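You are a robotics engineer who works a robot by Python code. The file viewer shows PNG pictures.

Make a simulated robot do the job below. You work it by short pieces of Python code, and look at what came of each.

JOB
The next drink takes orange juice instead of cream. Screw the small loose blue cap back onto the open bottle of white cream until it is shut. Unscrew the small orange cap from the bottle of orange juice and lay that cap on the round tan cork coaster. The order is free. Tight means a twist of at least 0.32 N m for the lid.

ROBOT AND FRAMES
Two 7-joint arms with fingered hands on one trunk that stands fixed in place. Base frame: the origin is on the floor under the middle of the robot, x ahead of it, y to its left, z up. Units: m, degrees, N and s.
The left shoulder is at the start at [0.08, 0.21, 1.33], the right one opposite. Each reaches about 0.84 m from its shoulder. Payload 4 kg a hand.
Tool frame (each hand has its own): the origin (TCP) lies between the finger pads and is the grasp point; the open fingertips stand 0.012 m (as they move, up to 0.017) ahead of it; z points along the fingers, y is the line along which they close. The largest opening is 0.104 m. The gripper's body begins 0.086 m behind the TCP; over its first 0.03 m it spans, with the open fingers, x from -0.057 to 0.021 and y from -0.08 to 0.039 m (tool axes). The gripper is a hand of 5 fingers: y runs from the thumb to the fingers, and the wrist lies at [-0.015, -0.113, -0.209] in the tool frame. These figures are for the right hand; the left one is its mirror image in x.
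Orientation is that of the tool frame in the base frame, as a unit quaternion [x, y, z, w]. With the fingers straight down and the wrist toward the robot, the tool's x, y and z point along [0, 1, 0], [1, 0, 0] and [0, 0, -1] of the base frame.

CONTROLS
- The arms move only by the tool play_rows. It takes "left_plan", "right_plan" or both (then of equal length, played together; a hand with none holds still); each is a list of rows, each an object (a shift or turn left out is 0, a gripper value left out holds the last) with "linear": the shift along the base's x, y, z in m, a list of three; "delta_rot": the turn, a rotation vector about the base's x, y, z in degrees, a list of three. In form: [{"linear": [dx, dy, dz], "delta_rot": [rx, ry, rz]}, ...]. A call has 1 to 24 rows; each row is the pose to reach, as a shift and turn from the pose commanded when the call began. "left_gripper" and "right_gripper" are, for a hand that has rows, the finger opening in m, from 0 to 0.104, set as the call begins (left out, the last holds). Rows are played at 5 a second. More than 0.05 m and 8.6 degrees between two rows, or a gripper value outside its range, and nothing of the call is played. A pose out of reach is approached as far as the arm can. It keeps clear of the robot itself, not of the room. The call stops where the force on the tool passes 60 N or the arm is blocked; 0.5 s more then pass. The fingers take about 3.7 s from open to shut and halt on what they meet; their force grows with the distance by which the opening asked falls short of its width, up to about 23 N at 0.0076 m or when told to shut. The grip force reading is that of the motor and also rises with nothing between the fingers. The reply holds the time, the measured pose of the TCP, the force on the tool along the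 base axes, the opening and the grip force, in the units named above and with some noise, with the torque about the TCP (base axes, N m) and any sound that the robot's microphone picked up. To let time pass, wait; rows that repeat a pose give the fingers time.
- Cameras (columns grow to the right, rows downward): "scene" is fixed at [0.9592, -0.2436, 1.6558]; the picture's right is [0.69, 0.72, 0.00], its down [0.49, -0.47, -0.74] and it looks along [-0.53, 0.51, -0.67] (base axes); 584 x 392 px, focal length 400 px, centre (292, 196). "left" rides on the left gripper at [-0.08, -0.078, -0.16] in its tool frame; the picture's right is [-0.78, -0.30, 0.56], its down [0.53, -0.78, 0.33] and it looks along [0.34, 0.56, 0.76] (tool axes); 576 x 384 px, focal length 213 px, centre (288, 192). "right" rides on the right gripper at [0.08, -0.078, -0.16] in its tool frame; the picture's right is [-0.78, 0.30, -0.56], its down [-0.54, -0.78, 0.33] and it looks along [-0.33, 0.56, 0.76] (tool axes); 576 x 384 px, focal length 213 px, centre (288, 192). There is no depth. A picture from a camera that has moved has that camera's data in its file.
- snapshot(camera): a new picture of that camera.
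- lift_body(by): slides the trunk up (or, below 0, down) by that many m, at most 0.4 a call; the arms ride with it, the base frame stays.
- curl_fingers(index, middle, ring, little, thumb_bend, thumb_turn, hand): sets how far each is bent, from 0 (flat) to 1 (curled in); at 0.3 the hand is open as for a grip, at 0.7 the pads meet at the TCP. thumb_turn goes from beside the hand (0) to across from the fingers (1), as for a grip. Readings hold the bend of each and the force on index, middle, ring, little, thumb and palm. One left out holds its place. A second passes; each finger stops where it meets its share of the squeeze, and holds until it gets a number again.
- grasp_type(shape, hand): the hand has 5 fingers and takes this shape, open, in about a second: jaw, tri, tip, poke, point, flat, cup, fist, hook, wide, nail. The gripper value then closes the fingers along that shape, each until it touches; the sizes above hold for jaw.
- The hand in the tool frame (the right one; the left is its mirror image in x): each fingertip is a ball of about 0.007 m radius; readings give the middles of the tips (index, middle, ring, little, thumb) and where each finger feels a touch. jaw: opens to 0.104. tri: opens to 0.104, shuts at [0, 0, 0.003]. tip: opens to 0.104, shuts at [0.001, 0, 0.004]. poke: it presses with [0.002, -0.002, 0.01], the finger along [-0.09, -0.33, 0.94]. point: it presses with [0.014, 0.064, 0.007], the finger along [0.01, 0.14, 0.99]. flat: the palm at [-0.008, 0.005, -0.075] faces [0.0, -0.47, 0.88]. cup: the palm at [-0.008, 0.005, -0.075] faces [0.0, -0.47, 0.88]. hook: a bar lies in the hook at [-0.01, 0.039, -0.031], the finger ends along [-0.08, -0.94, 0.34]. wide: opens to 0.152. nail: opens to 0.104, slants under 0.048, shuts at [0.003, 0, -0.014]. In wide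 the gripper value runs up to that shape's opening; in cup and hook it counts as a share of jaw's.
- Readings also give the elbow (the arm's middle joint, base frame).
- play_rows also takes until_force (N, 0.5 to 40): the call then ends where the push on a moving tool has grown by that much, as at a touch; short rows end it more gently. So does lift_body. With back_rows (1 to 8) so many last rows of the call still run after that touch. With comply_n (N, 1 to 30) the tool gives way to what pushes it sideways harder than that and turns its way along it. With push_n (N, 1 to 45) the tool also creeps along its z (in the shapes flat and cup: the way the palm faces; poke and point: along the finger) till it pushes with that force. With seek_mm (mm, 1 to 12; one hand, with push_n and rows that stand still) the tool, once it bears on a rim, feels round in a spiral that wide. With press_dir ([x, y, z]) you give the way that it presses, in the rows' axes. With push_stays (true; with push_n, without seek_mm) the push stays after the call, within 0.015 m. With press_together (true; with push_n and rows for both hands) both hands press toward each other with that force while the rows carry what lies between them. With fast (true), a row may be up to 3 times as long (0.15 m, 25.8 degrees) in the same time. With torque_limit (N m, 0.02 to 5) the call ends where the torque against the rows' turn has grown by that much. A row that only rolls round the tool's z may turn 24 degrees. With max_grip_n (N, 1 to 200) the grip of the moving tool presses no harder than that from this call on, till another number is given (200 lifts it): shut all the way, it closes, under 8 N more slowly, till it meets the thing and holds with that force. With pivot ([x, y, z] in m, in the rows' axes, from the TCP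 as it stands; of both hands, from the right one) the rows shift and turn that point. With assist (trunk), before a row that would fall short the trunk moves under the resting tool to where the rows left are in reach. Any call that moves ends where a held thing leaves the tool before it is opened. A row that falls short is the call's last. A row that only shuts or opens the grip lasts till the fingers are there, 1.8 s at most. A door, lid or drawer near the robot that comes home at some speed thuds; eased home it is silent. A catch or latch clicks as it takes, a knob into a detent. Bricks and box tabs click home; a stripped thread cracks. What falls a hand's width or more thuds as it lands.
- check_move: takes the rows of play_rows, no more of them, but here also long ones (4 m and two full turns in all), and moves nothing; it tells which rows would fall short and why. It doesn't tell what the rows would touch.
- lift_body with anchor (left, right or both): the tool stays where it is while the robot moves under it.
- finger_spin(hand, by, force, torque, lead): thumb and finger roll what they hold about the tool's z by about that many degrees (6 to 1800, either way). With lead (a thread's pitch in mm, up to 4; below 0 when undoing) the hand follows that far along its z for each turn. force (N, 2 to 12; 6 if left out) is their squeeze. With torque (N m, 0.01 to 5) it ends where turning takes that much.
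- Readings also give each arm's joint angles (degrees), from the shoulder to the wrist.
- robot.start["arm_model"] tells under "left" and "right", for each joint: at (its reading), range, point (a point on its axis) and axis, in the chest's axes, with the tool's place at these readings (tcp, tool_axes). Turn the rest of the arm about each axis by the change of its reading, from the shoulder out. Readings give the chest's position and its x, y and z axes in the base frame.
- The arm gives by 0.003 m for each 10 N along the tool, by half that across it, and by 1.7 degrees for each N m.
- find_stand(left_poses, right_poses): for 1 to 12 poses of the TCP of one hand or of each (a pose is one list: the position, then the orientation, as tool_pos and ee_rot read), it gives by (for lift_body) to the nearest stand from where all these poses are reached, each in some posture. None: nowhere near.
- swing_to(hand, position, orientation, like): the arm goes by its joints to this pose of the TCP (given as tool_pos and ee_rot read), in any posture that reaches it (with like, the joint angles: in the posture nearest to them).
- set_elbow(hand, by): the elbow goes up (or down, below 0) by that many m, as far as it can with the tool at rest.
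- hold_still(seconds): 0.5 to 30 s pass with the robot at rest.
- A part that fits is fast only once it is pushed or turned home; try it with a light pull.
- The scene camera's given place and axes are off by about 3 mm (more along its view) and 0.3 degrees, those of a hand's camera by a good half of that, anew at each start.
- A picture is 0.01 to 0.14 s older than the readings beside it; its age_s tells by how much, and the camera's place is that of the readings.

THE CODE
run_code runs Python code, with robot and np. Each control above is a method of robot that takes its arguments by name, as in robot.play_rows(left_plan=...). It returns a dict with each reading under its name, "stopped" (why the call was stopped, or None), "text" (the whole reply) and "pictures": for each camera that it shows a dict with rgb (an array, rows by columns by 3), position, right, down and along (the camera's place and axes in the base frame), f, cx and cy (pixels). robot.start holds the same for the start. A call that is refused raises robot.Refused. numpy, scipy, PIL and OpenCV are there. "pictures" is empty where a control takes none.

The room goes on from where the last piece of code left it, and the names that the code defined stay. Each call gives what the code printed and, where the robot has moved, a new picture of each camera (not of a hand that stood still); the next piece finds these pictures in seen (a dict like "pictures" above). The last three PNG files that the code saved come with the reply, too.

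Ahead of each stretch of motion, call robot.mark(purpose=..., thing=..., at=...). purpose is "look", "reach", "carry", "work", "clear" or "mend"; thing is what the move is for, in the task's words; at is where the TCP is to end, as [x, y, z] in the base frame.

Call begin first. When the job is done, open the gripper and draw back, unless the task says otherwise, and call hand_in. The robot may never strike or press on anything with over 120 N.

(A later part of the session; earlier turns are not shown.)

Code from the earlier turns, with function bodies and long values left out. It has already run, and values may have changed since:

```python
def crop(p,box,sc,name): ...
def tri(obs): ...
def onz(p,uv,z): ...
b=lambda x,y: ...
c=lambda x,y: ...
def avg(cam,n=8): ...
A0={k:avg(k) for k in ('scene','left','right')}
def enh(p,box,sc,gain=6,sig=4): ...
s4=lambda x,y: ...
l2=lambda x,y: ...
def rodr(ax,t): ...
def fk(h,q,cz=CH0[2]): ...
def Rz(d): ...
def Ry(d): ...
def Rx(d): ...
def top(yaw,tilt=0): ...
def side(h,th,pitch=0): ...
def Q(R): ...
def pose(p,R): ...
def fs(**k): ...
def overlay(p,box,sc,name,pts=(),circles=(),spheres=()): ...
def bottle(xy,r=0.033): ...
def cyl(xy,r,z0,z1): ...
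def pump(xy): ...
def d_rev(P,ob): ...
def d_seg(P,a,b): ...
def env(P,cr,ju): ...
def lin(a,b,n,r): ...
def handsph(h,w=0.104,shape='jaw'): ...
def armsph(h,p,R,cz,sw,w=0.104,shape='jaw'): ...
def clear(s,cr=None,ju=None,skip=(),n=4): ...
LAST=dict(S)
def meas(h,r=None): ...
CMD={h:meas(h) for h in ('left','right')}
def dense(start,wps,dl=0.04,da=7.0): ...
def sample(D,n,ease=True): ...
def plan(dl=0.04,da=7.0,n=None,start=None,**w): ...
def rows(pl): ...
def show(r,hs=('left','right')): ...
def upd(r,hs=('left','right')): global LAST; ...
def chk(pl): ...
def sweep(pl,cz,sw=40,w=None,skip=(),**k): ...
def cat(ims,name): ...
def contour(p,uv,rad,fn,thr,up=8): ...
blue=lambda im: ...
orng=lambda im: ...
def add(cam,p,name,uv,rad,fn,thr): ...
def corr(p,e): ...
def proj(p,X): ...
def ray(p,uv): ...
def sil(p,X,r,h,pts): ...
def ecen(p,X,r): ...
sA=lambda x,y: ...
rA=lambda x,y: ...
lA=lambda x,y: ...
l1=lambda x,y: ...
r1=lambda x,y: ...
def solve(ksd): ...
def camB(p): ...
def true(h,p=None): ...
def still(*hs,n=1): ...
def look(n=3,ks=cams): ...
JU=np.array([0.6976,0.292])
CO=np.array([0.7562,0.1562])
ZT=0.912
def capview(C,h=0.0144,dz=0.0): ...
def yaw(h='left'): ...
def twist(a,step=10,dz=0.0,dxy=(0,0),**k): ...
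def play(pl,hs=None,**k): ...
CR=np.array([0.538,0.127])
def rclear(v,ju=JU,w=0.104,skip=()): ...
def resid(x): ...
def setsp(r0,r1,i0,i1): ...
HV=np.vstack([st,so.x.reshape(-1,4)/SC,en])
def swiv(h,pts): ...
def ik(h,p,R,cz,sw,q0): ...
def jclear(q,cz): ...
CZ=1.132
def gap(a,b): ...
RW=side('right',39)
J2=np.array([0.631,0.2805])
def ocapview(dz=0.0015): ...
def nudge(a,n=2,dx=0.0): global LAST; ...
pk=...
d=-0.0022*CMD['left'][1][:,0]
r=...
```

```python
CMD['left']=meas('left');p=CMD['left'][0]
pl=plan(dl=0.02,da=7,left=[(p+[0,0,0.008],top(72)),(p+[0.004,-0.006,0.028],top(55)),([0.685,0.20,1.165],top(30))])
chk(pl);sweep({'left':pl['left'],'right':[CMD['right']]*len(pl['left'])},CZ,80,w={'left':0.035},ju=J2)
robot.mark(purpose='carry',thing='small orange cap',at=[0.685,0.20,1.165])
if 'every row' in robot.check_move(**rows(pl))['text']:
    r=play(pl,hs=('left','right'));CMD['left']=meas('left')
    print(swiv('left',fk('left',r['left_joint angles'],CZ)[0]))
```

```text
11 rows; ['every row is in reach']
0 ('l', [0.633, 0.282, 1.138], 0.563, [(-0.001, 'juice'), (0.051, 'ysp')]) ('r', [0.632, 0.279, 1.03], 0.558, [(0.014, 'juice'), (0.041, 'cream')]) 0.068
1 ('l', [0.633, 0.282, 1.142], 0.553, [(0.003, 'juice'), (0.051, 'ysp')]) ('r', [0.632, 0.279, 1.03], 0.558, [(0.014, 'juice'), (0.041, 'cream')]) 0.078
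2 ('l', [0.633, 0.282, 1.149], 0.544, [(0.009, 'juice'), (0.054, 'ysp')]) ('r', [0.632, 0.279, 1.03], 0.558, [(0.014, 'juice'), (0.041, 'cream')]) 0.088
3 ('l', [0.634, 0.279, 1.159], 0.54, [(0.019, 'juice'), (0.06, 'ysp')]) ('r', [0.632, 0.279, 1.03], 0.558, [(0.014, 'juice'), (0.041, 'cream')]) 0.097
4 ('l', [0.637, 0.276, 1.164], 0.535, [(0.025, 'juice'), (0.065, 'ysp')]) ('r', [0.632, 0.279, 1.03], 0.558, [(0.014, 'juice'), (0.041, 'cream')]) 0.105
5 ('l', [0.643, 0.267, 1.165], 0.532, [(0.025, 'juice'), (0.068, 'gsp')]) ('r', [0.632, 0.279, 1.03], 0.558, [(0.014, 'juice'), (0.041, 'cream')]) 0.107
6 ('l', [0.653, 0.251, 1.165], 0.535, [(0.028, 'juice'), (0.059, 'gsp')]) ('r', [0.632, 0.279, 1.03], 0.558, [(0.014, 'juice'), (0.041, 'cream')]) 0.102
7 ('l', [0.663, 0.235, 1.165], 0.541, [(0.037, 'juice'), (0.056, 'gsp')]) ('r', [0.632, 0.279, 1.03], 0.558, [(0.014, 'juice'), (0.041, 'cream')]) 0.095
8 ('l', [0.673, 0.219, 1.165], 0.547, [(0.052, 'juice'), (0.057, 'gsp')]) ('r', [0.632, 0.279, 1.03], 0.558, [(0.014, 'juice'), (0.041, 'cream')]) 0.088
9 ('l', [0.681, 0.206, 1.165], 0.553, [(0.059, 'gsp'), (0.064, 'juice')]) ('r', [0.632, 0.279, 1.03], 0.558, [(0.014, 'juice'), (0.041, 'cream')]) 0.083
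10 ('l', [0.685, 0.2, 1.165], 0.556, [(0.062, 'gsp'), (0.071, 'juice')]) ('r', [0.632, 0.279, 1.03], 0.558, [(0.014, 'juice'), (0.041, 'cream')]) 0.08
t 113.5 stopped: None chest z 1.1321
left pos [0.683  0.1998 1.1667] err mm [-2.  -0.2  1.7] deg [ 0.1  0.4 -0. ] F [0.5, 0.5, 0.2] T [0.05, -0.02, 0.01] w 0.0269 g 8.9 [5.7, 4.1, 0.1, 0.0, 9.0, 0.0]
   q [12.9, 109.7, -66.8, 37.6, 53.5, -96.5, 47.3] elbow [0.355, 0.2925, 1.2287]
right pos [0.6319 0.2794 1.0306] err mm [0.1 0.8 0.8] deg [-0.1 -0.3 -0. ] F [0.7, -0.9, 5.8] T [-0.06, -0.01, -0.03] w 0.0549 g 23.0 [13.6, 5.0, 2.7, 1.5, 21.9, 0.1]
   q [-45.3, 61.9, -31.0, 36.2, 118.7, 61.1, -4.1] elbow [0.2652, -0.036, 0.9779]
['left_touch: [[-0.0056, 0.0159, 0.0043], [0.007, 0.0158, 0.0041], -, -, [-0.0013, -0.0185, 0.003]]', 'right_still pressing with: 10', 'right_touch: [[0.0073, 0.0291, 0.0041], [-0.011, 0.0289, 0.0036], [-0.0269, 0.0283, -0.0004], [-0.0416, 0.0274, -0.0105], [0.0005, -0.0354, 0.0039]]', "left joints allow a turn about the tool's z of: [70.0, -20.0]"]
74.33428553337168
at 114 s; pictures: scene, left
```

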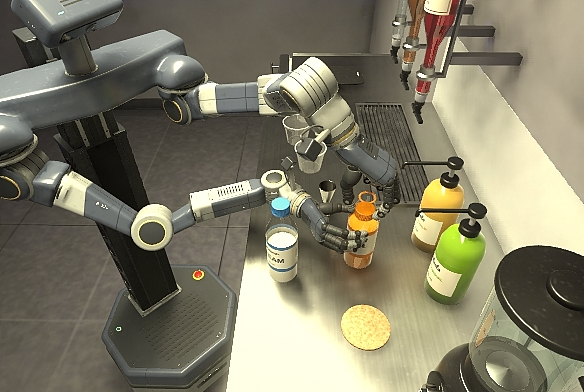

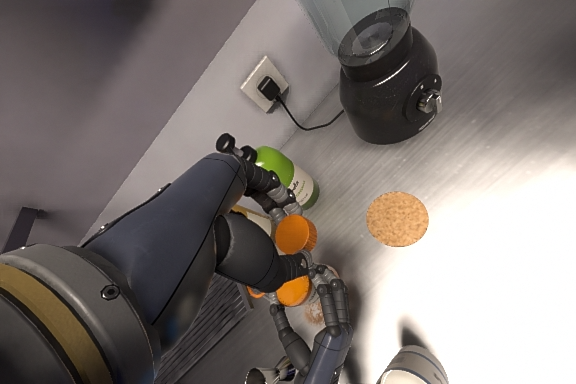

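```python
p=meas('right')[0];CMD['right']=(p-[0,0,0.0045],RW)
BJ=np.array([0.694,0.2905,1.0305]);RB=side('right',44.5)
pl=plan(dl=0.009,da=3,right=[(p+[0.001,0,0.006],RW),(p+[0.012,0.002,0.009],side('right',40)),(BJ+[-0.006,-0.001,0.008],side('right',44)),(BJ+[0,0,0.005],RB)])
chk(pl)
robot.mark(purpose='carry',thing='bottle of orange juice',at=[float(x) for x in BJ])
r=play(pl)
if not r['stopped']:
    p,R=CMD['right']
    r=play({'right':[(p-[0,0,z],R) for z in (0.002,0.004,0.005,0.006,0.007,0.008,0.009)]},until_force=4)
A22=look()
cs=[((*JU,ZT),0.034),((*JU,1.034),0.034),((*JU,1.107),0.018),((*CR,1.1278),0.0175)]
cat([overlay(A22['scene'],(330,170,450,300),6,None,circles=cs),overlay(A22['right'],(130,100,400,340),3,None,circles=cs)],'a.png')
```

```text
10 rows; ['every row is in reach']
t 116.1 stopped: None chest z 1.133
right pos [0.6958 0.2905 1.0312] err mm [ 1.8  0.  -4.3] deg [-0.1  0.2 -0.3] F [0.5, -0.2, -4.0] T [-0.02, 0.03, 0.02] w 0.0571 g 23.5 [13.5, 4.5, 2.0, 1.0, 21.2, 0.1]
   q [-44.7, 72.5, -31.6, 14.8, 115.3, 45.5, 6.7] elbow [0.2867, -0.0193, 1.0244]
['left_touch: [[-0.0061, 0.0158, 0.0038], [0.0058, 0.0155, 0.0046], -, -, [-0.0011, -0.0179, 0.0036]]', 'right_touch: [[0.006, 0.0284, 0.0041], [-0.0104, 0.0283, 0.0033], [-0.0282, 0.029, 0.0005], [-0.043, 0.0264, -0.0094], [-0.0002, -0.0361, 0.0047]]', "right joints allow a turn about the tool's z of: [140.0, -20.0]"]
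t 117.4 stopped: stopped in row 4 (right hand): the force on the tool changed by as much as was asked; the commanded pose now lies on the row's line, as far along as the tool got chest z 1.133
right pos [0.6955 0.291  1.0303] err mm [0. 0. 0.] deg [0. 0. 0.] F [-0.3, 0.3, -0.7] T [-0.08, -0.09, 0.0] w 0.0572 g 23.3 [13.7, 4.5, 2.2, 1.3, 21.2, 0.0]
   q [-44.5, 72.2, -31.6, 15.2, 115.1, 44.9, 6.5] elbow [0.2868, -0.0218, 1.0268]
['left_touch: [[-0.0066, 0.0164, 0.0042], [0.0066, 0.016, 0.0038], -, -, [-0.0009, -0.0183, 0.0027]]', 'right_touch: [[0.0055, 0.0298, 0.0038], [-0.01, 0.0294, 0.0025], [-0.0286, 0.028, 0.0003], [-0.0423, 0.0256, -0.0104], [0.0008, -0.0341, 0.0045]]', "right joints allow a turn about the tool's z of: [140.0, -20.0]", "stopped in row 4 (right hand): the force on the tool changed by as much as was asked; the commanded pose now lies on the row's line, as far along as the tool got"]
at 117 s; pictures: scene, right, a.png
```

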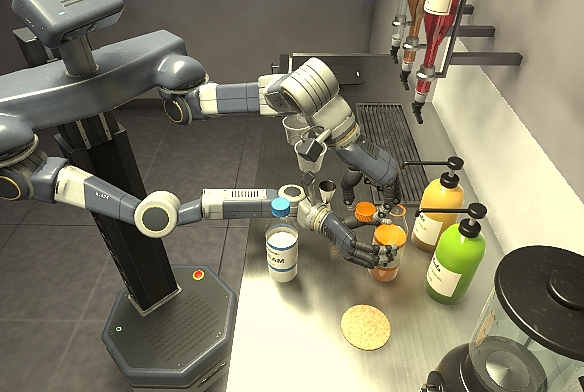

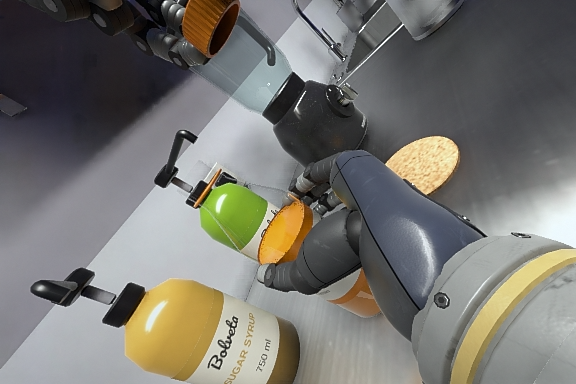

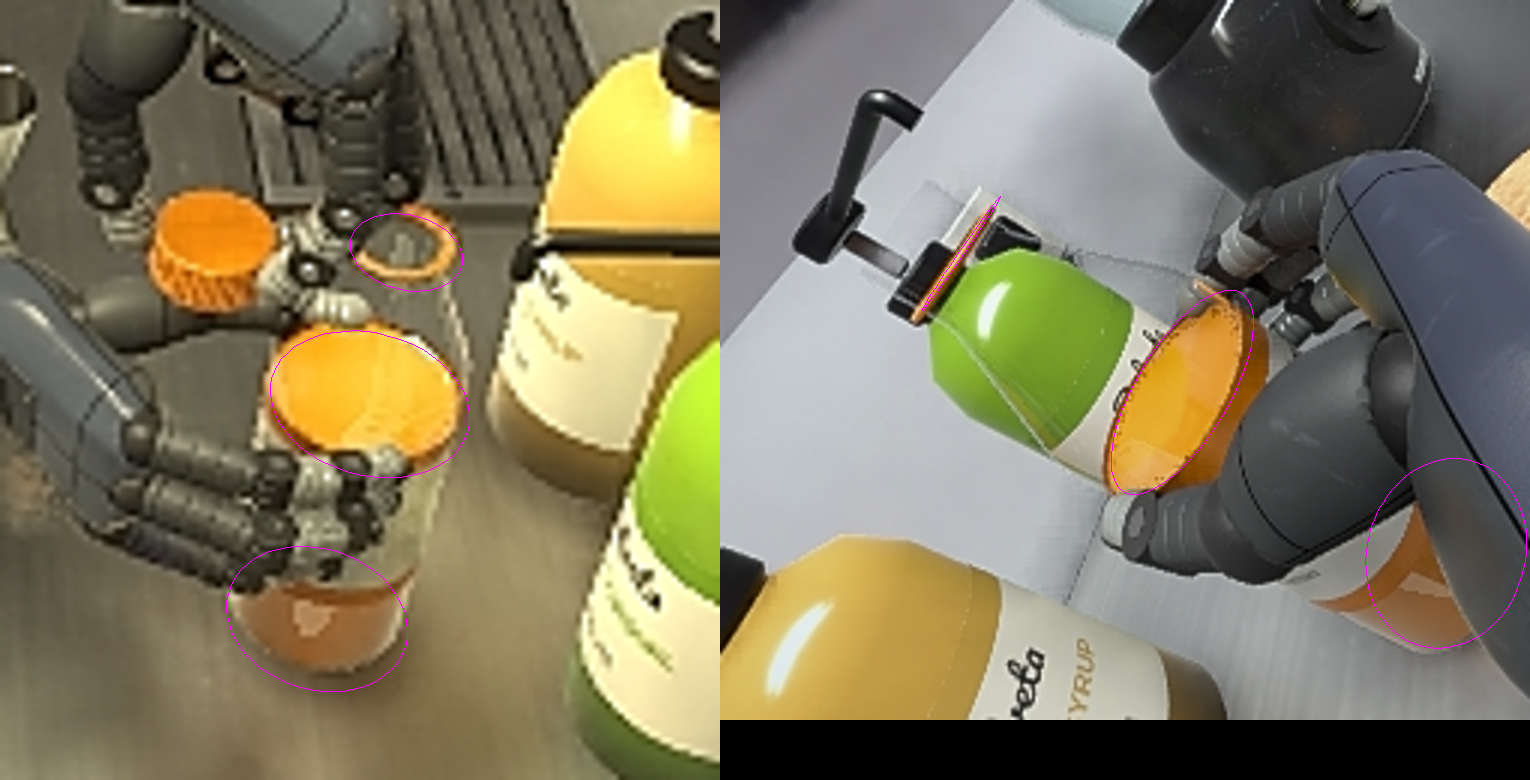

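```python
JU=np.array([0.6945,0.2935])
robot.mark(purpose='clear',thing='bottle of orange juice',at=[0.41,0.11,1.04])
r=play(still('right'),right_gripper=0.104)
CMD['right']=meas('right')
pl=plan(dl=0.026,da=5,right=[(v[:3]+[-0.001,0.001,-0.004],side('right',v[3])) for v in HV[20:7:-1]]+[([0.412,0.15,1.04],side('right',41)),([0.41,0.11,1.04],side('right',46))]);chk(pl)
swL=swiv('left',fk('left',LAST['left_joint angles'],CZ)[0]);sl=armsph('left',*CMD['left'],CZ,swL,0.035,'tri')[0]
g=[round(gap(sl,armsph('right',*x,CZ,30)[0]),3) for x in pl['right']];c_=[clear(armsph('right',*x,CZ,30)[0],n=1)[0] for x in pl['right']];print(g,c_)
if r['right_gripper_width']>0.095 and min(g)>0.02 and min(c_)[0]>0.01:
    r=play(pl,hs=('left','right'))
```

```text
t 119.6 stopped: None chest z 1.1322
right pos [0.6951 0.2905 1.03  ] err mm [-0.4 -0.5 -0.3] deg [0.  0.2 0.1] F [-0.8, 0.9, -1.3] T [-0.02, -0.01, -0.03] w 0.0955 g 0.1 [0.0, 0.1, 0.0, 0.0, 0.1, 0.1]
   q [-44.4, 72.1, -31.5, 15.4, 115.2, 45.0, 6.5] elbow [0.2868, -0.0219, 1.0244]
['left_mean force: [-0.07, -0.13, -0.02]', 'left_touch: [[-0.0068, 0.0165, 0.0038], [0.0071, 0.0156, 0.0042], -, -, [-0.0008, -0.0179, 0.0032]]', 'right_mean force: [0.22, -0.05, -0.23]', "right joints allow a turn about the tool's z of: [140.0, -20.0]"]
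17 rows; ['every row is in reach']
[0.102, 0.085, 0.064, 0.047, 0.034, 0.026, 0.025, 0.017, 0.011, 0.008, 0.011, 0.02, 0.038, 0.064, 0.093, 0.116, 0.127] [(0.018, 'juice'), (0.018, 'juice'), (0.023, 'juice'), (0.036, 'cream'), (0.04, 'cream'), (0.034, 'jig'), (0.032, 'jig'), (0.031, 'jig'), (0.033, 'jig'), (0.041, 'cream'), (0.038, 'cream'), (0.036, 'cream'), (0.036, 'cream'), (0.041, 'cream'), (0.047, 'cream'), (0.053, 'cream'), (0.057, 'cream')]
at 120 s; pictures: scene, right
```

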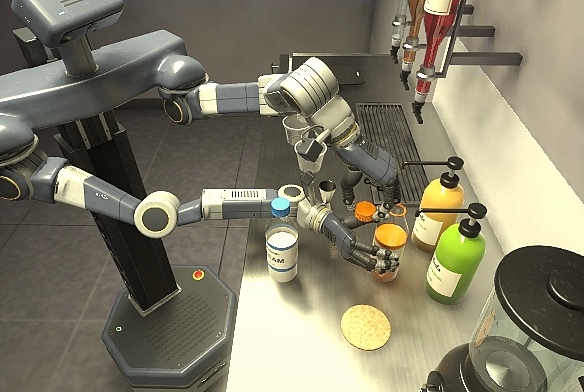

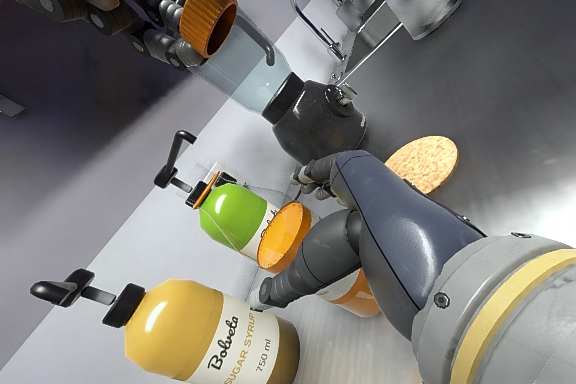

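```python
low={20:0.005,19:0.007,18:0.009,17:0.011,16:0.013,15:0.016,14:0.02,13:0.024,12:0.026,11:0.026,10:0.026,9:0.026,8:0.026}
pl=plan(dl=0.026,da=5,right=[(HV[i][:3]+[-0.001,0.0,-low[i]],side('right',HV[i][3])) for i in range(20,7,-1)]+[([0.412,0.15,1.018],side('right',41)),([0.41,0.11,1.02],side('right',46))]);chk(pl)
g=[round(gap(sl,armsph('right',*x,CZ,30)[0]),3) for x in pl['right']];c_=[clear(armsph('right',*x,CZ,30)[0],n=1)[0] for x in pl['right']];print(g,c_)
if min(g)>0.02 and min(c_)[0]>0.012:
    r=play(pl,hs=('left','right'))
```

```text
17 rows; ['every row is in reach']
[0.102, 0.087, 0.068, 0.053, 0.042, 0.037, 0.039, 0.034, 0.032, 0.027, 0.029, 0.034, 0.05, 0.071, 0.099, 0.122, 0.135] [(0.018, 'juice'), (0.019, 'juice'), (0.024, 'juice'), (0.035, 'cream'), (0.039, 'cream'), (0.027, 'jig'), (0.02, 'jig'), (0.012, 'jig'), (0.013, 'jig'), (0.03, 'jig'), (0.037, 'cream'), (0.036, 'cream'), (0.035, 'cream'), (0.041, 'cream'), (0.047, 'cream'), (0.053, 'cream'), (0.057, 'cream')]
at 122 s; pictures: scene
```

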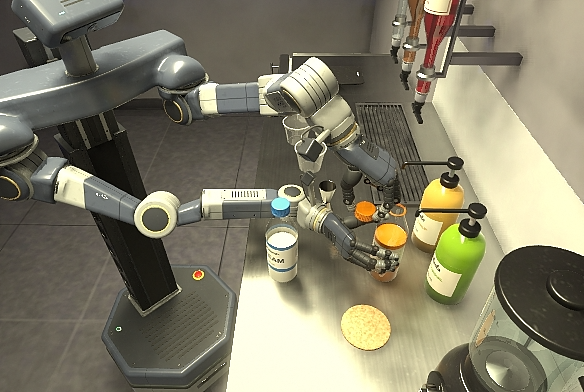

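```python
low={20:0.005,19:0.006,18:0.007,17:0.008,16:0.009,15:0.011,14:0.013,13:0.016,12:0.02,11:0.024,10:0.026,9:0.026,8:0.026}
sy={16:0.002,15:0.004,14:0.006,13:0.006,12:0.006,11:0.003}
pl=plan(dl=0.024,da=5,right=[(HV[i][:3]+[-0.001,-sy.get(i,0),-low[i]],side('right',HV[i][3])) for i in range(20,7,-1)]+[([0.412,0.15,1.018],side('right',41)),([0.41,0.11,1.02],side('right',46))])
g=[round(gap(sl,armsph('right',*x,CZ,30)[0]),3) for x in pl['right']];c_=[clear(armsph('right',*x,CZ,30)[0],n=1)[0] for x in pl['right']];print(g,c_)
if min(g)>0.02 and min(c_)[0]>0.015:
    r=play(pl,hs=('left','right'))
```

```text
[0.102, 0.089, 0.07, 0.054, 0.042, 0.035, 0.034, 0.032, 0.026, 0.026, 0.026, 0.03, 0.037, 0.054, 0.075, 0.101, 0.123, 0.135] [(0.018, 'juice'), (0.019, 'juice'), (0.023, 'juice'), (0.033, 'juice'), (0.036, 'cream'), (0.036, 'jig'), (0.029, 'jig'), (0.024, 'jig'), (0.02, 'jig'), (0.026, 'jig'), (0.037, 'cream'), (0.036, 'cream'), (0.036, 'cream'), (0.036, 'cream'), (0.042, 'cream'), (0.048, 'cream'), (0.054, 'cream'), (0.057, 'cream')]
t 128.4 stopped: None chest z 1.1319
left pos [0.6846 0.2006 1.1646] err mm [ 1.6  0.8 -2.1] deg [0. 0. 0.] F [-0.8, -0.1, -0.2] T [0.01, 0.0, -0.03] w 0.0265 g 9.3 [4.8, 4.1, 0.1, 0.1, 8.8, 0.0]
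   q [12.8, 109.8, -66.8, 37.4, 53.5, -96.5, 47.2] elbow [0.3545, 0.2898, 1.2287]
right pos [0.4086 0.1117 1.0205] err mm [-1.4  1.7  0.5] deg [ 0.2 -0.2 -0.1] F [0.0, -0.3, -0.2] T [0.0, -0.04, 0.02] w 0.0957 g 0.0 [0.0, 0.1, 0.1, 0.0, 0.0, 0.1]
   q [-36.9, 9.4, -34.2, 113.2, 109.3, 68.6, -33.1] elbow [0.1116, -0.1982, 0.8341]
['left_touch: [[-0.0065, 0.0162, 0.0045], [0.0075, 0.0162, 0.0043], -, -, [-0.0006, -0.0181, 0.0035]]', "right joints allow a turn about the tool's z of: [70.0, -260.0]"]
at 128 s; pictures: scene, right
```

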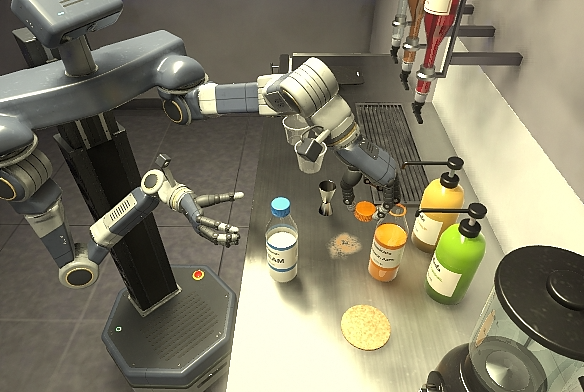

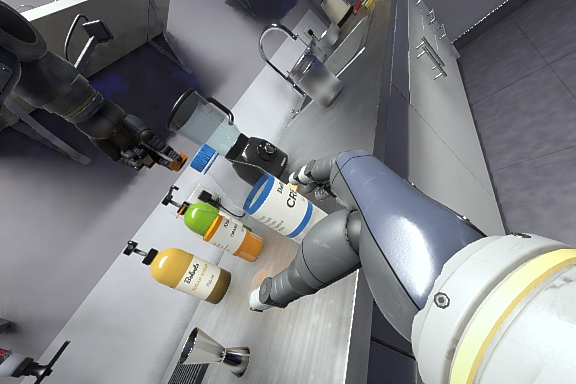

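```python
CMD['left']=meas('left')
TC=np.array([0.754,0.156])
pl=plan(dl=0.03,da=6,left=[([0.728,0.17,1.11],top(5)),([0.751,0.157,1.03],top(-10)),([*TC,0.99],top(-11))]);
chk({'left':pl['left']+[(np.array([*TC,z]),top(-11)) for z in (0.96,0.94,0.925)]})
sweep({'left':pl['left']+[(np.array([*TC,z]),top(-11)) for z in (0.96,0.928)],'right':[CMD['right']]*(len(pl['left'])+2)},CZ,45,w={'left':0.035},skip=('table',))
robot.mark(purpose='carry',thing='small orange cap',at=[0.754,0.156,0.929])
if 'every row' in robot.check_move(**rows(pl))['text'] and all(clear(armsph('left',*x,CZ,45,0.035,'tri')[0])[0][0]>0.025 for x in pl['left']):
    r=play(pl)
    swL=swiv('left',fk('left',r['left_joint angles'],CZ)[0]);print(swL)
    A23=look();cs=[((*CO,0.9177),0.0505),((*TC,0.9177),0.018)]
    cat([overlay(A23['left'],(240,160,440,340),4,None,circles=cs),overlay(A23['scene'],(250,150,450,360),4,None,circles=cs)],'a.png')
```

```text
13 rows; ['every row is in reach']
0 ('l', [0.691, 0.196, 1.162], 0.559, [(0.058, 'juice'), (0.061, 'gsp')]) ('r', [0.41, 0.11, 1.02], 0.297, [(0.057, 'cream'), (0.188, 'jig')]) 0.12
1 ('l', [0.702, 0.188, 1.152], 0.561, [(0.057, 'gsp'), (0.063, 'juice')]) ('r', [0.41, 0.11, 1.02], 0.297, [(0.057, 'cream'), (0.188, 'jig')]) 0.119
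2 ('l', [0.713, 0.18, 1.138], 0.563, [(0.047, 'gsp'), (0.059, 'juice')]) ('r', [0.41, 0.11, 1.02], 0.297, [(0.057, 'cream'), (0.188, 'jig')]) 0.115
3 ('l', [0.722, 0.174, 1.121], 0.564, [(0.044, 'gsp'), (0.058, 'juice')]) ('r', [0.41, 0.11, 1.02], 0.297, [(0.057, 'cream'), (0.188, 'jig')]) 0.11
4 ('l', [0.731, 0.168, 1.105], 0.566, [(0.046, 'gsp'), (0.057, 'juice')]) ('r', [0.41, 0.11, 1.02], 0.297, [(0.057, 'cream'), (0.188, 'jig')]) 0.105
5 ('l', [0.739, 0.163, 1.081], 0.568, [(0.054, 'gsp'), (0.063, 'juice')]) ('r', [0.41, 0.11, 1.02], 0.297, [(0.057, 'cream'), (0.188, 'jig')]) 0.098
6 ('l', [0.747, 0.159, 1.053], 0.57, [(0.057, 'gsp'), (0.065, 'juice')]) ('r', [0.41, 0.11, 1.02], 0.297, [(0.057, 'cream'), (0.188, 'jig')]) 0.089
7 ('l', [0.752, 0.157, 1.024], 0.57, [(0.054, 'cream'), (0.055, 'gsp')]) ('r', [0.41, 0.11, 1.02], 0.297, [(0.057, 'cream'), (0.188, 'jig')]) 0.08
8 ('l', [0.754, 0.156, 1.002], 0.569, [(0.045, 'cream'), (0.053, 'juice')]) ('r', [0.41, 0.11, 1.02], 0.297, [(0.057, 'cream'), (0.188, 'jig')]) 0.074
9 ('l', [0.754, 0.156, 0.99], 0.568, [(0.04, 'cream'), (0.05, 'juice')]) ('r', [0.41, 0.11, 1.02], 0.297, [(0.057, 'cream'), (0.188, 'jig')]) 0.07
10 ('l', [0.754, 0.156, 0.96], 0.565, [(0.033, 'cream'), (0.049, 'juice')]) ('r', [0.41, 0.11, 1.02], 0.297, [(0.057, 'cream'), (0.188, 'jig')]) 0.064
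11 ('l', [0.754, 0.156, 0.928], 0.564, [(0.032, 'cream'), (0.04, 'juice')]) ('r', [0.41, 0.11, 1.02], 0.297, [(0.057, 'cream'), (0.188, 'jig')]) 0.059
t 133.4 stopped: None chest z 1.1338
left pos [0.7525 0.1541 0.9912] err mm [-1.5 -1.9  1.2] deg [ 0.   0.2 -0. ] F [0.9, -0.5, -0.3] T [0.02, 0.01, 0.01] w 0.0265 g 9.5 [5.3, 4.5, 0.0, 0.0, 8.9, 0.0]
   q [12.0, 89.7, -62.1, 31.5, 62.0, -67.0, 5.7] elbow [0.3705, 0.2901, 1.1242]
['left_touch: [[-0.0054, 0.0164, 0.0036], [0.006, 0.0147, 0.0041], -, -, [-0.0015, -0.0185, 0.0034]]', "left joints allow a turn about the tool's z of: [30.0, -50.0]"]
62.912131856876044
at 134 s; pictures: scene, left, a.png
```

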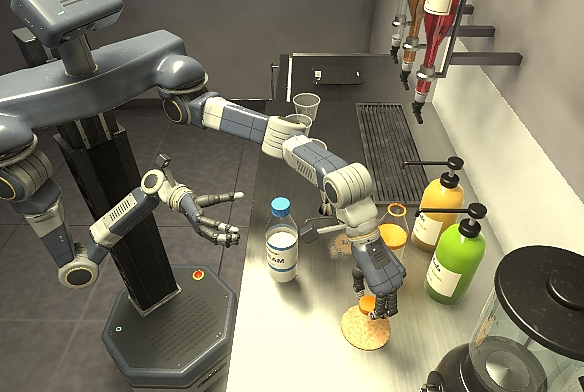

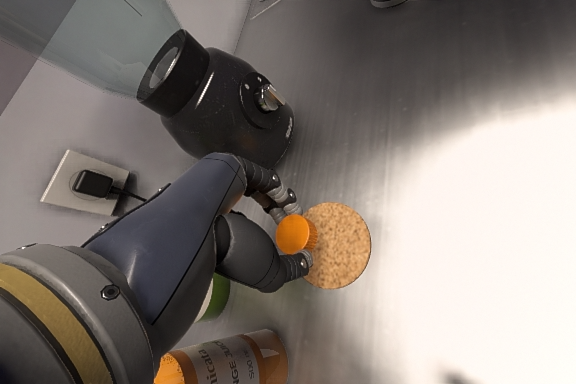

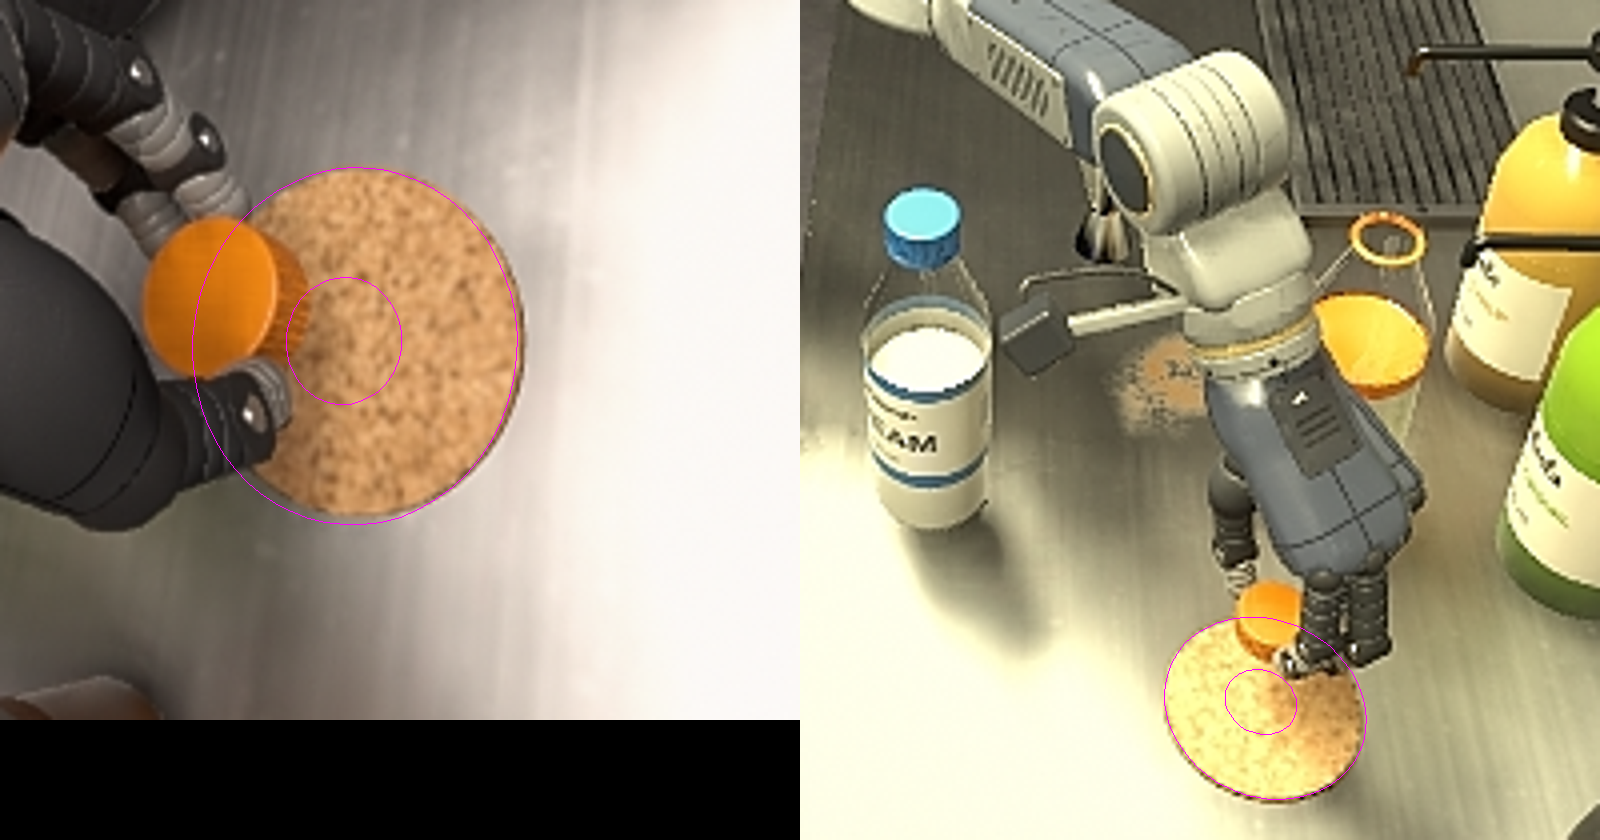

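```python
pl={'left':[(np.array([0.756,0.157,z]),top(-11)) for z in (0.975,0.96,0.945,0.936,0.932,0.93,0.928,0.9265,0.925,0.9235)]}
r=play(pl,until_force=2.5)
print(r['left_fingertips'])
A24=look()
cat([overlay(A24['left'],(240,160,400,320),5,None),overlay(A24['scene'],(325,280,405,360),9,None)],'a.png')
```

```text
t 139.6 stopped: stopped in row 10 (left hand): the force on the tool changed by as much as was asked; the commanded pose now lies on the row's line, as far along as the tool got chest z 1.1338
left pos [0.7552 0.1562 0.93  ] err mm [0. 0. 0.] deg [0. 0. 0.] F [0.0, 0.1, 1.2] T [0.03, -0.05, 0.02] w 0.0268 g 8.8 [5.3, 4.6, 0.0, 0.0, 9.0, 0.0]
   q [12.3, 83.1, -62.3, 32.2, 59.1, -61.4, 5.8] elbow [0.3654, 0.2916, 1.088]
['left_touch: [[-0.0058, 0.0157, 0.0035], [0.0066, 0.014, 0.0033], -, -, [-0.0007, -0.0187, 0.0026]]', "left joints allow a turn about the tool's z of: [30.0, -50.0]", "stopped in row 10 (left hand): the force on the tool changed by as much as was asked; the commanded pose now lies on the row's line, as far along as the tool got"]
[[-0.0086, 0.0193, 0.004], [0.0084, 0.0199, 0.0039], [0.0251, -0.0038, -0.0661], [0.0373, -0.0052, -0.0708], [-0.0002, -0.0245, 0.0026]]
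at 140 s; pictures: scene, left, a.png
```

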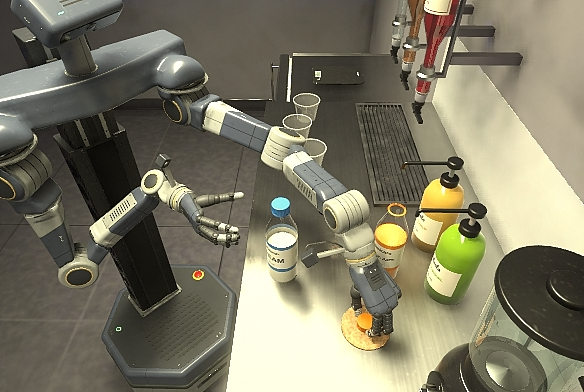

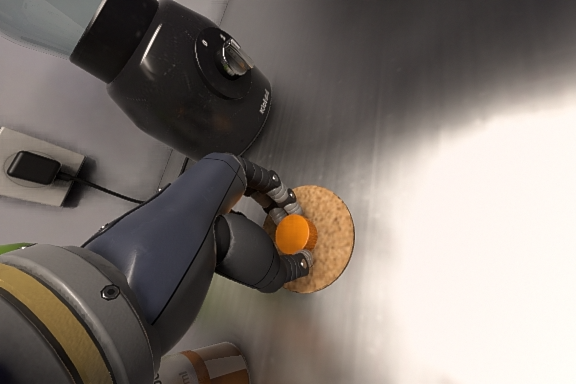

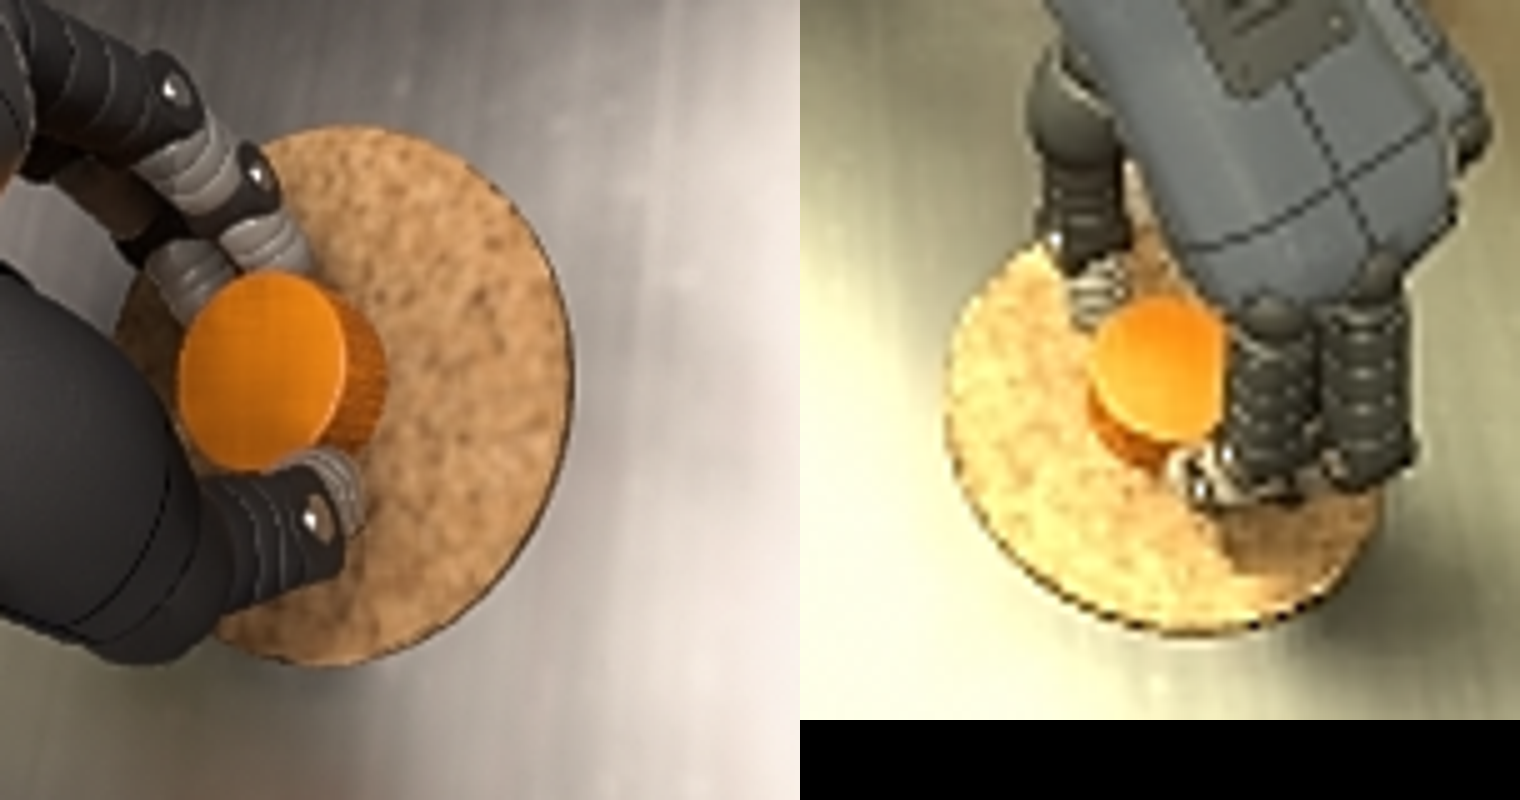

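```python
robot.mark(purpose='clear',thing='small orange cap',at=[0.6,0.215,1.24])
r=play(still('left'),left_gripper=0.05)
p=CMD['left'][0]
pl=plan(dl=0.035,da=6,left=[(p+[0,0,0.05],top(-11)),([0.745,0.157,1.05],top(-10)),([0.70,0.175,1.17],top(-5)),([0.60,0.215,1.24],top(0))]);chk(pl)
c_=[clear(armsph('left',*x,CZ,55,0.05,'tri')[0],skip=('table',),n=1)[0] for x in pl['left']];print(c_)
if r['left_gripper_width']>0.045 and min(c_)[0]>0.025 and 'every row' in robot.check_move(**rows(pl))['text']:
    r=play(pl,hs=('left','right'))
    A25=look()
    cat([overlay(A['scene'],(240,80,500,360),3,None) for A in (A0,A25)],'a.png')
    overlay(A25['right'],(130,110,350,290),5,'b.png')
```

```text
t 141.7 stopped: None chest z 1.1338
left pos [0.7553 0.1563 0.9296] err mm [ 0.1  0.1 -0.4] deg [0. 0. 0.] F [0.3, 0.1, -0.3] T [0.01, -0.02, 0.06] w 0.0495 g 0.0 [0.0, 0.0, 0.0, 0.0, 0.0, 0.0]
   q [12.3, 83.1, -62.3, 32.2, 59.1, -61.4, 5.8] elbow [0.3656, 0.2897, 1.0883]
['left_mean force: [0.19, 0.04, 0.49]', 'right_mean force: [0.12, 0.06, -0.05]', "left joints allow a turn about the tool's z of: [30.0, -50.0]"]
13 rows; ['every row is in reach']
[(0.036, 'cream'), (0.042, 'cream'), (0.056, 'cream'), (0.058, 'gsp'), (0.059, 'gsp'), (0.056, 'gsp'), (0.059, 'gsp'), (0.07, 'gsp'), (0.088, 'gsp'), (0.099, 'gsp'), (0.108, 'juice'), (0.117, 'juice'), (0.122, 'juice')]
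t 145.3 stopped: None chest z 1.1334
left pos [0.6009 0.2146 1.2388] err mm [ 0.9 -0.4 -1.2] deg [-0.1  0.1 -0.2] F [-0.1, 0.0, 0.2] T [0.0, 0.03, 0.0] w 0.0495 g 0.0 [0.1, 0.1, 0.1, 0.0, 0.1, 0.1]
   q [25.8, 109.2, -41.9, 54.9, 58.6, -106.2, 20.9] elbow [0.3348, 0.348, 1.2172]
right pos [0.4085 0.1118 1.0204] err mm [-1.5  1.8  0.4] deg [ 0.2 -0.1 -0. ] F [0.4, -0.6, -0.3] T [-0.01, -0.01, 0.0] w 0.0957 g 0.1 [0.1, 0.0, 0.0, 0.0, 0.1, 0.1]
   q [-36.9, 9.4, -34.2, 113.2, 109.3, 68.6, -33.0] elbow [0.1156, -0.1975, 0.8338]
["left joints allow a turn about the tool's z of: [50.0, -10.0]"]
at 146 s; pictures: scene, left, a.png, b.png
```

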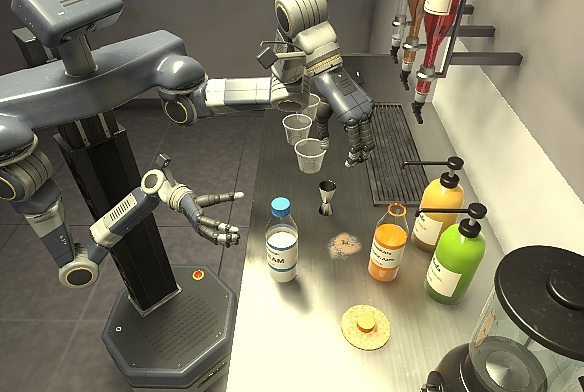

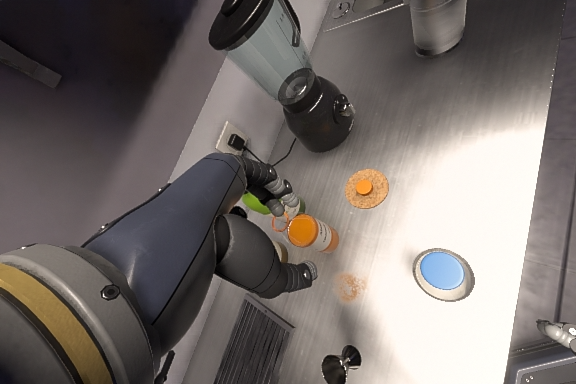

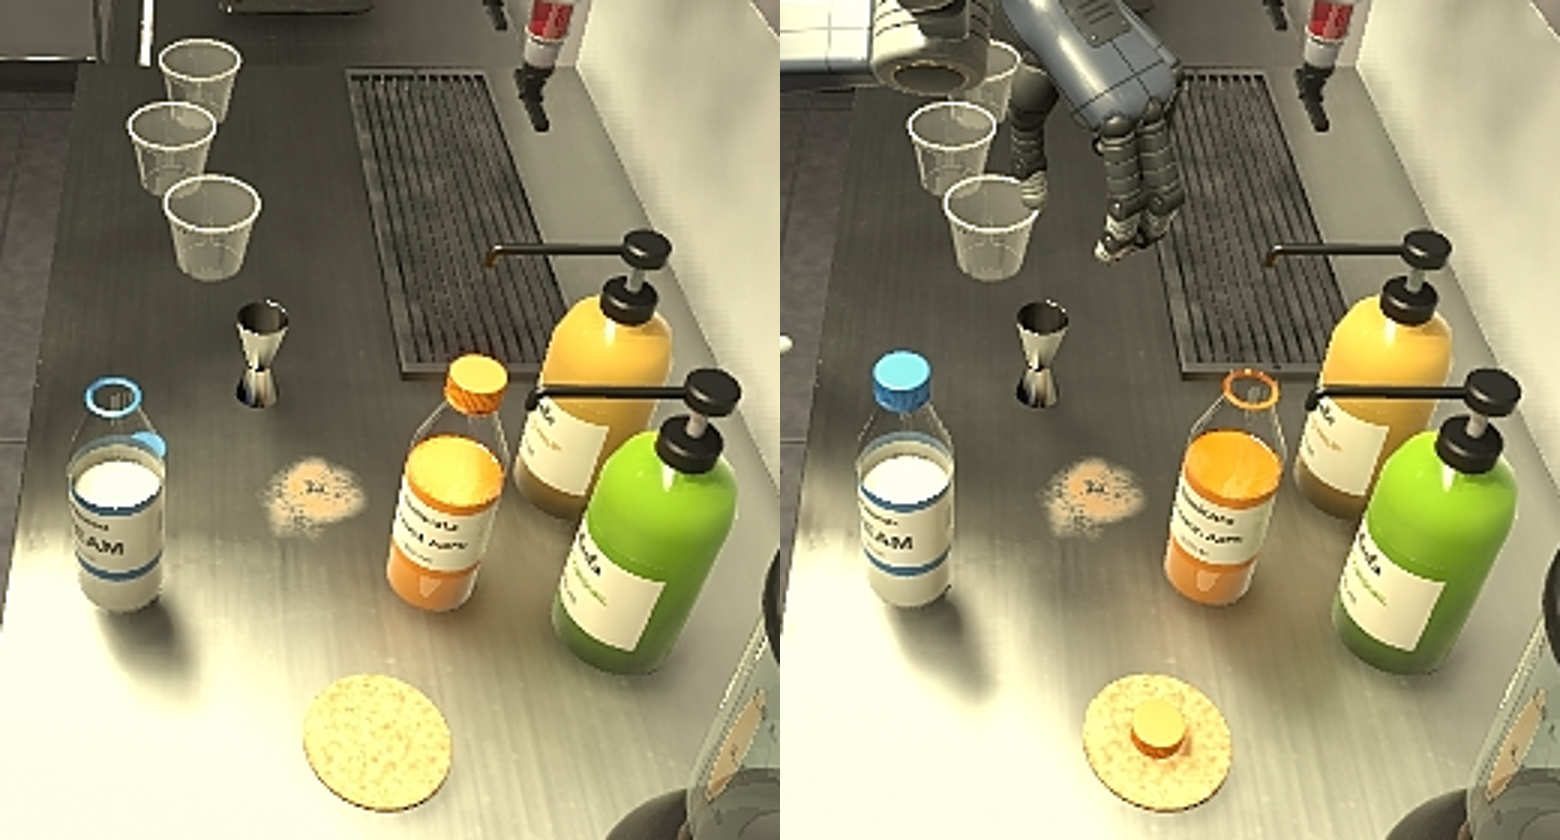

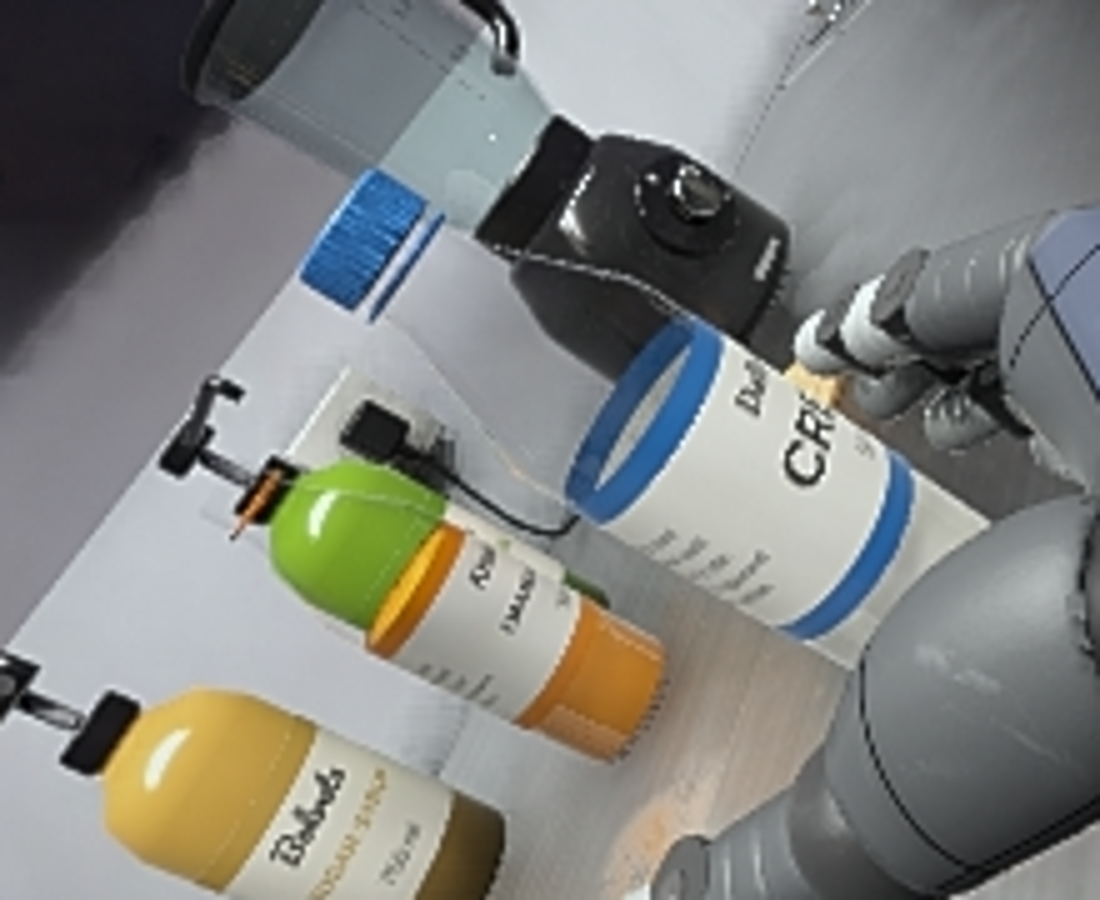

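```python
pl=plan(dl=0.02,right=[([0.375,0.06,1.025],side('right',42))],left=[([0.57,0.22,1.255],top(0))]);chk(pl)
robot.mark(purpose='clear',thing='bottle of white cream and bottle of orange juice',at=[0.375,0.06,1.025])
if 'every row' in robot.check_move(**rows(pl))['text']:
    r=play(pl,left_gripper=0.09)
```

```text
5 rows; ['every row is in reach']
t 149.1 stopped: None chest z 1.133
right pos [0.374  0.062  1.0264] err mm [-1.   2.   1.4] deg [ 0.4 -0.   0. ] F [0.8, 0.6, -0.7] T [0.0, -0.02, -0.02] w 0.0957 g 0.1 [0.1, 0.0, 0.0, 0.0, 0.0, 0.1]
   q [-38.3, 0.1, -36.0, 122.4, 101.3, 72.5, -33.7] elbow [0.0746, -0.2308, 0.8309]
left pos [0.5711 0.2201 1.2538] err mm [ 1.1  0.1 -1.2] deg [-0.  -0.  -0.2] F [0.4, -0.5, 0.2] T [0.0, 0.0, 0.0] w 0.0925 g 0.1 [0.0, 0.0, 0.1, 0.0, 0.0, 0.0]
   q [26.8, 109.0, -36.1, 59.7, 56.4, -112.5, 21.7] elbow [0.3335, 0.3524, 1.2148]
["left joints allow a turn about the tool's z of: [50.0, 0.0]", "right joints allow a turn about the tool's z of: [80.0, -170.0]"]
at 149 s; pictures: scene, right, left
```

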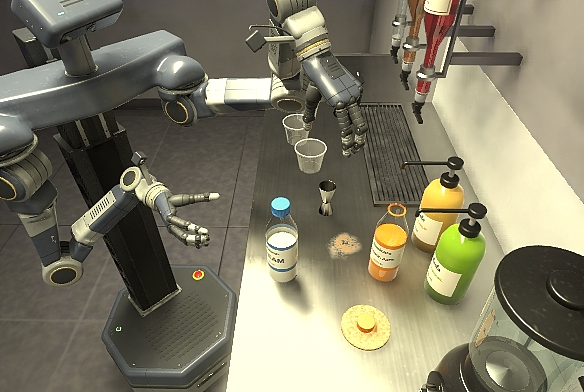

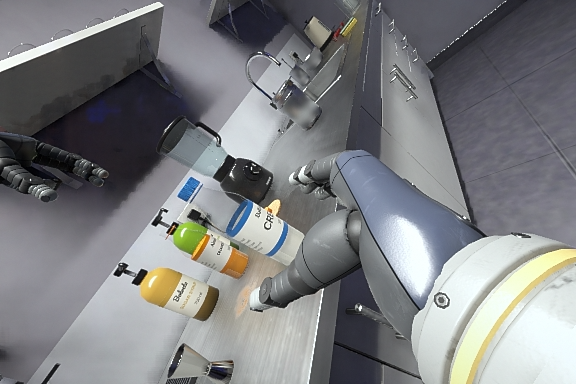

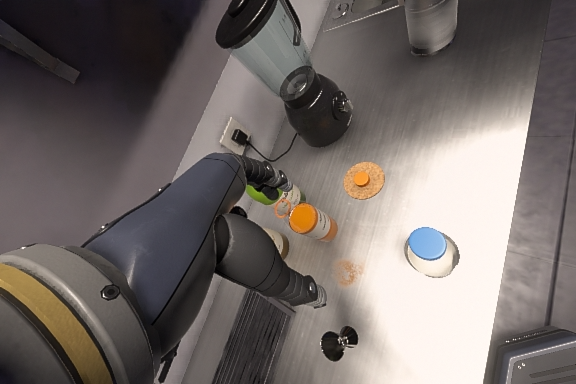

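Request:
hand_in()

```text
Handed in.
```

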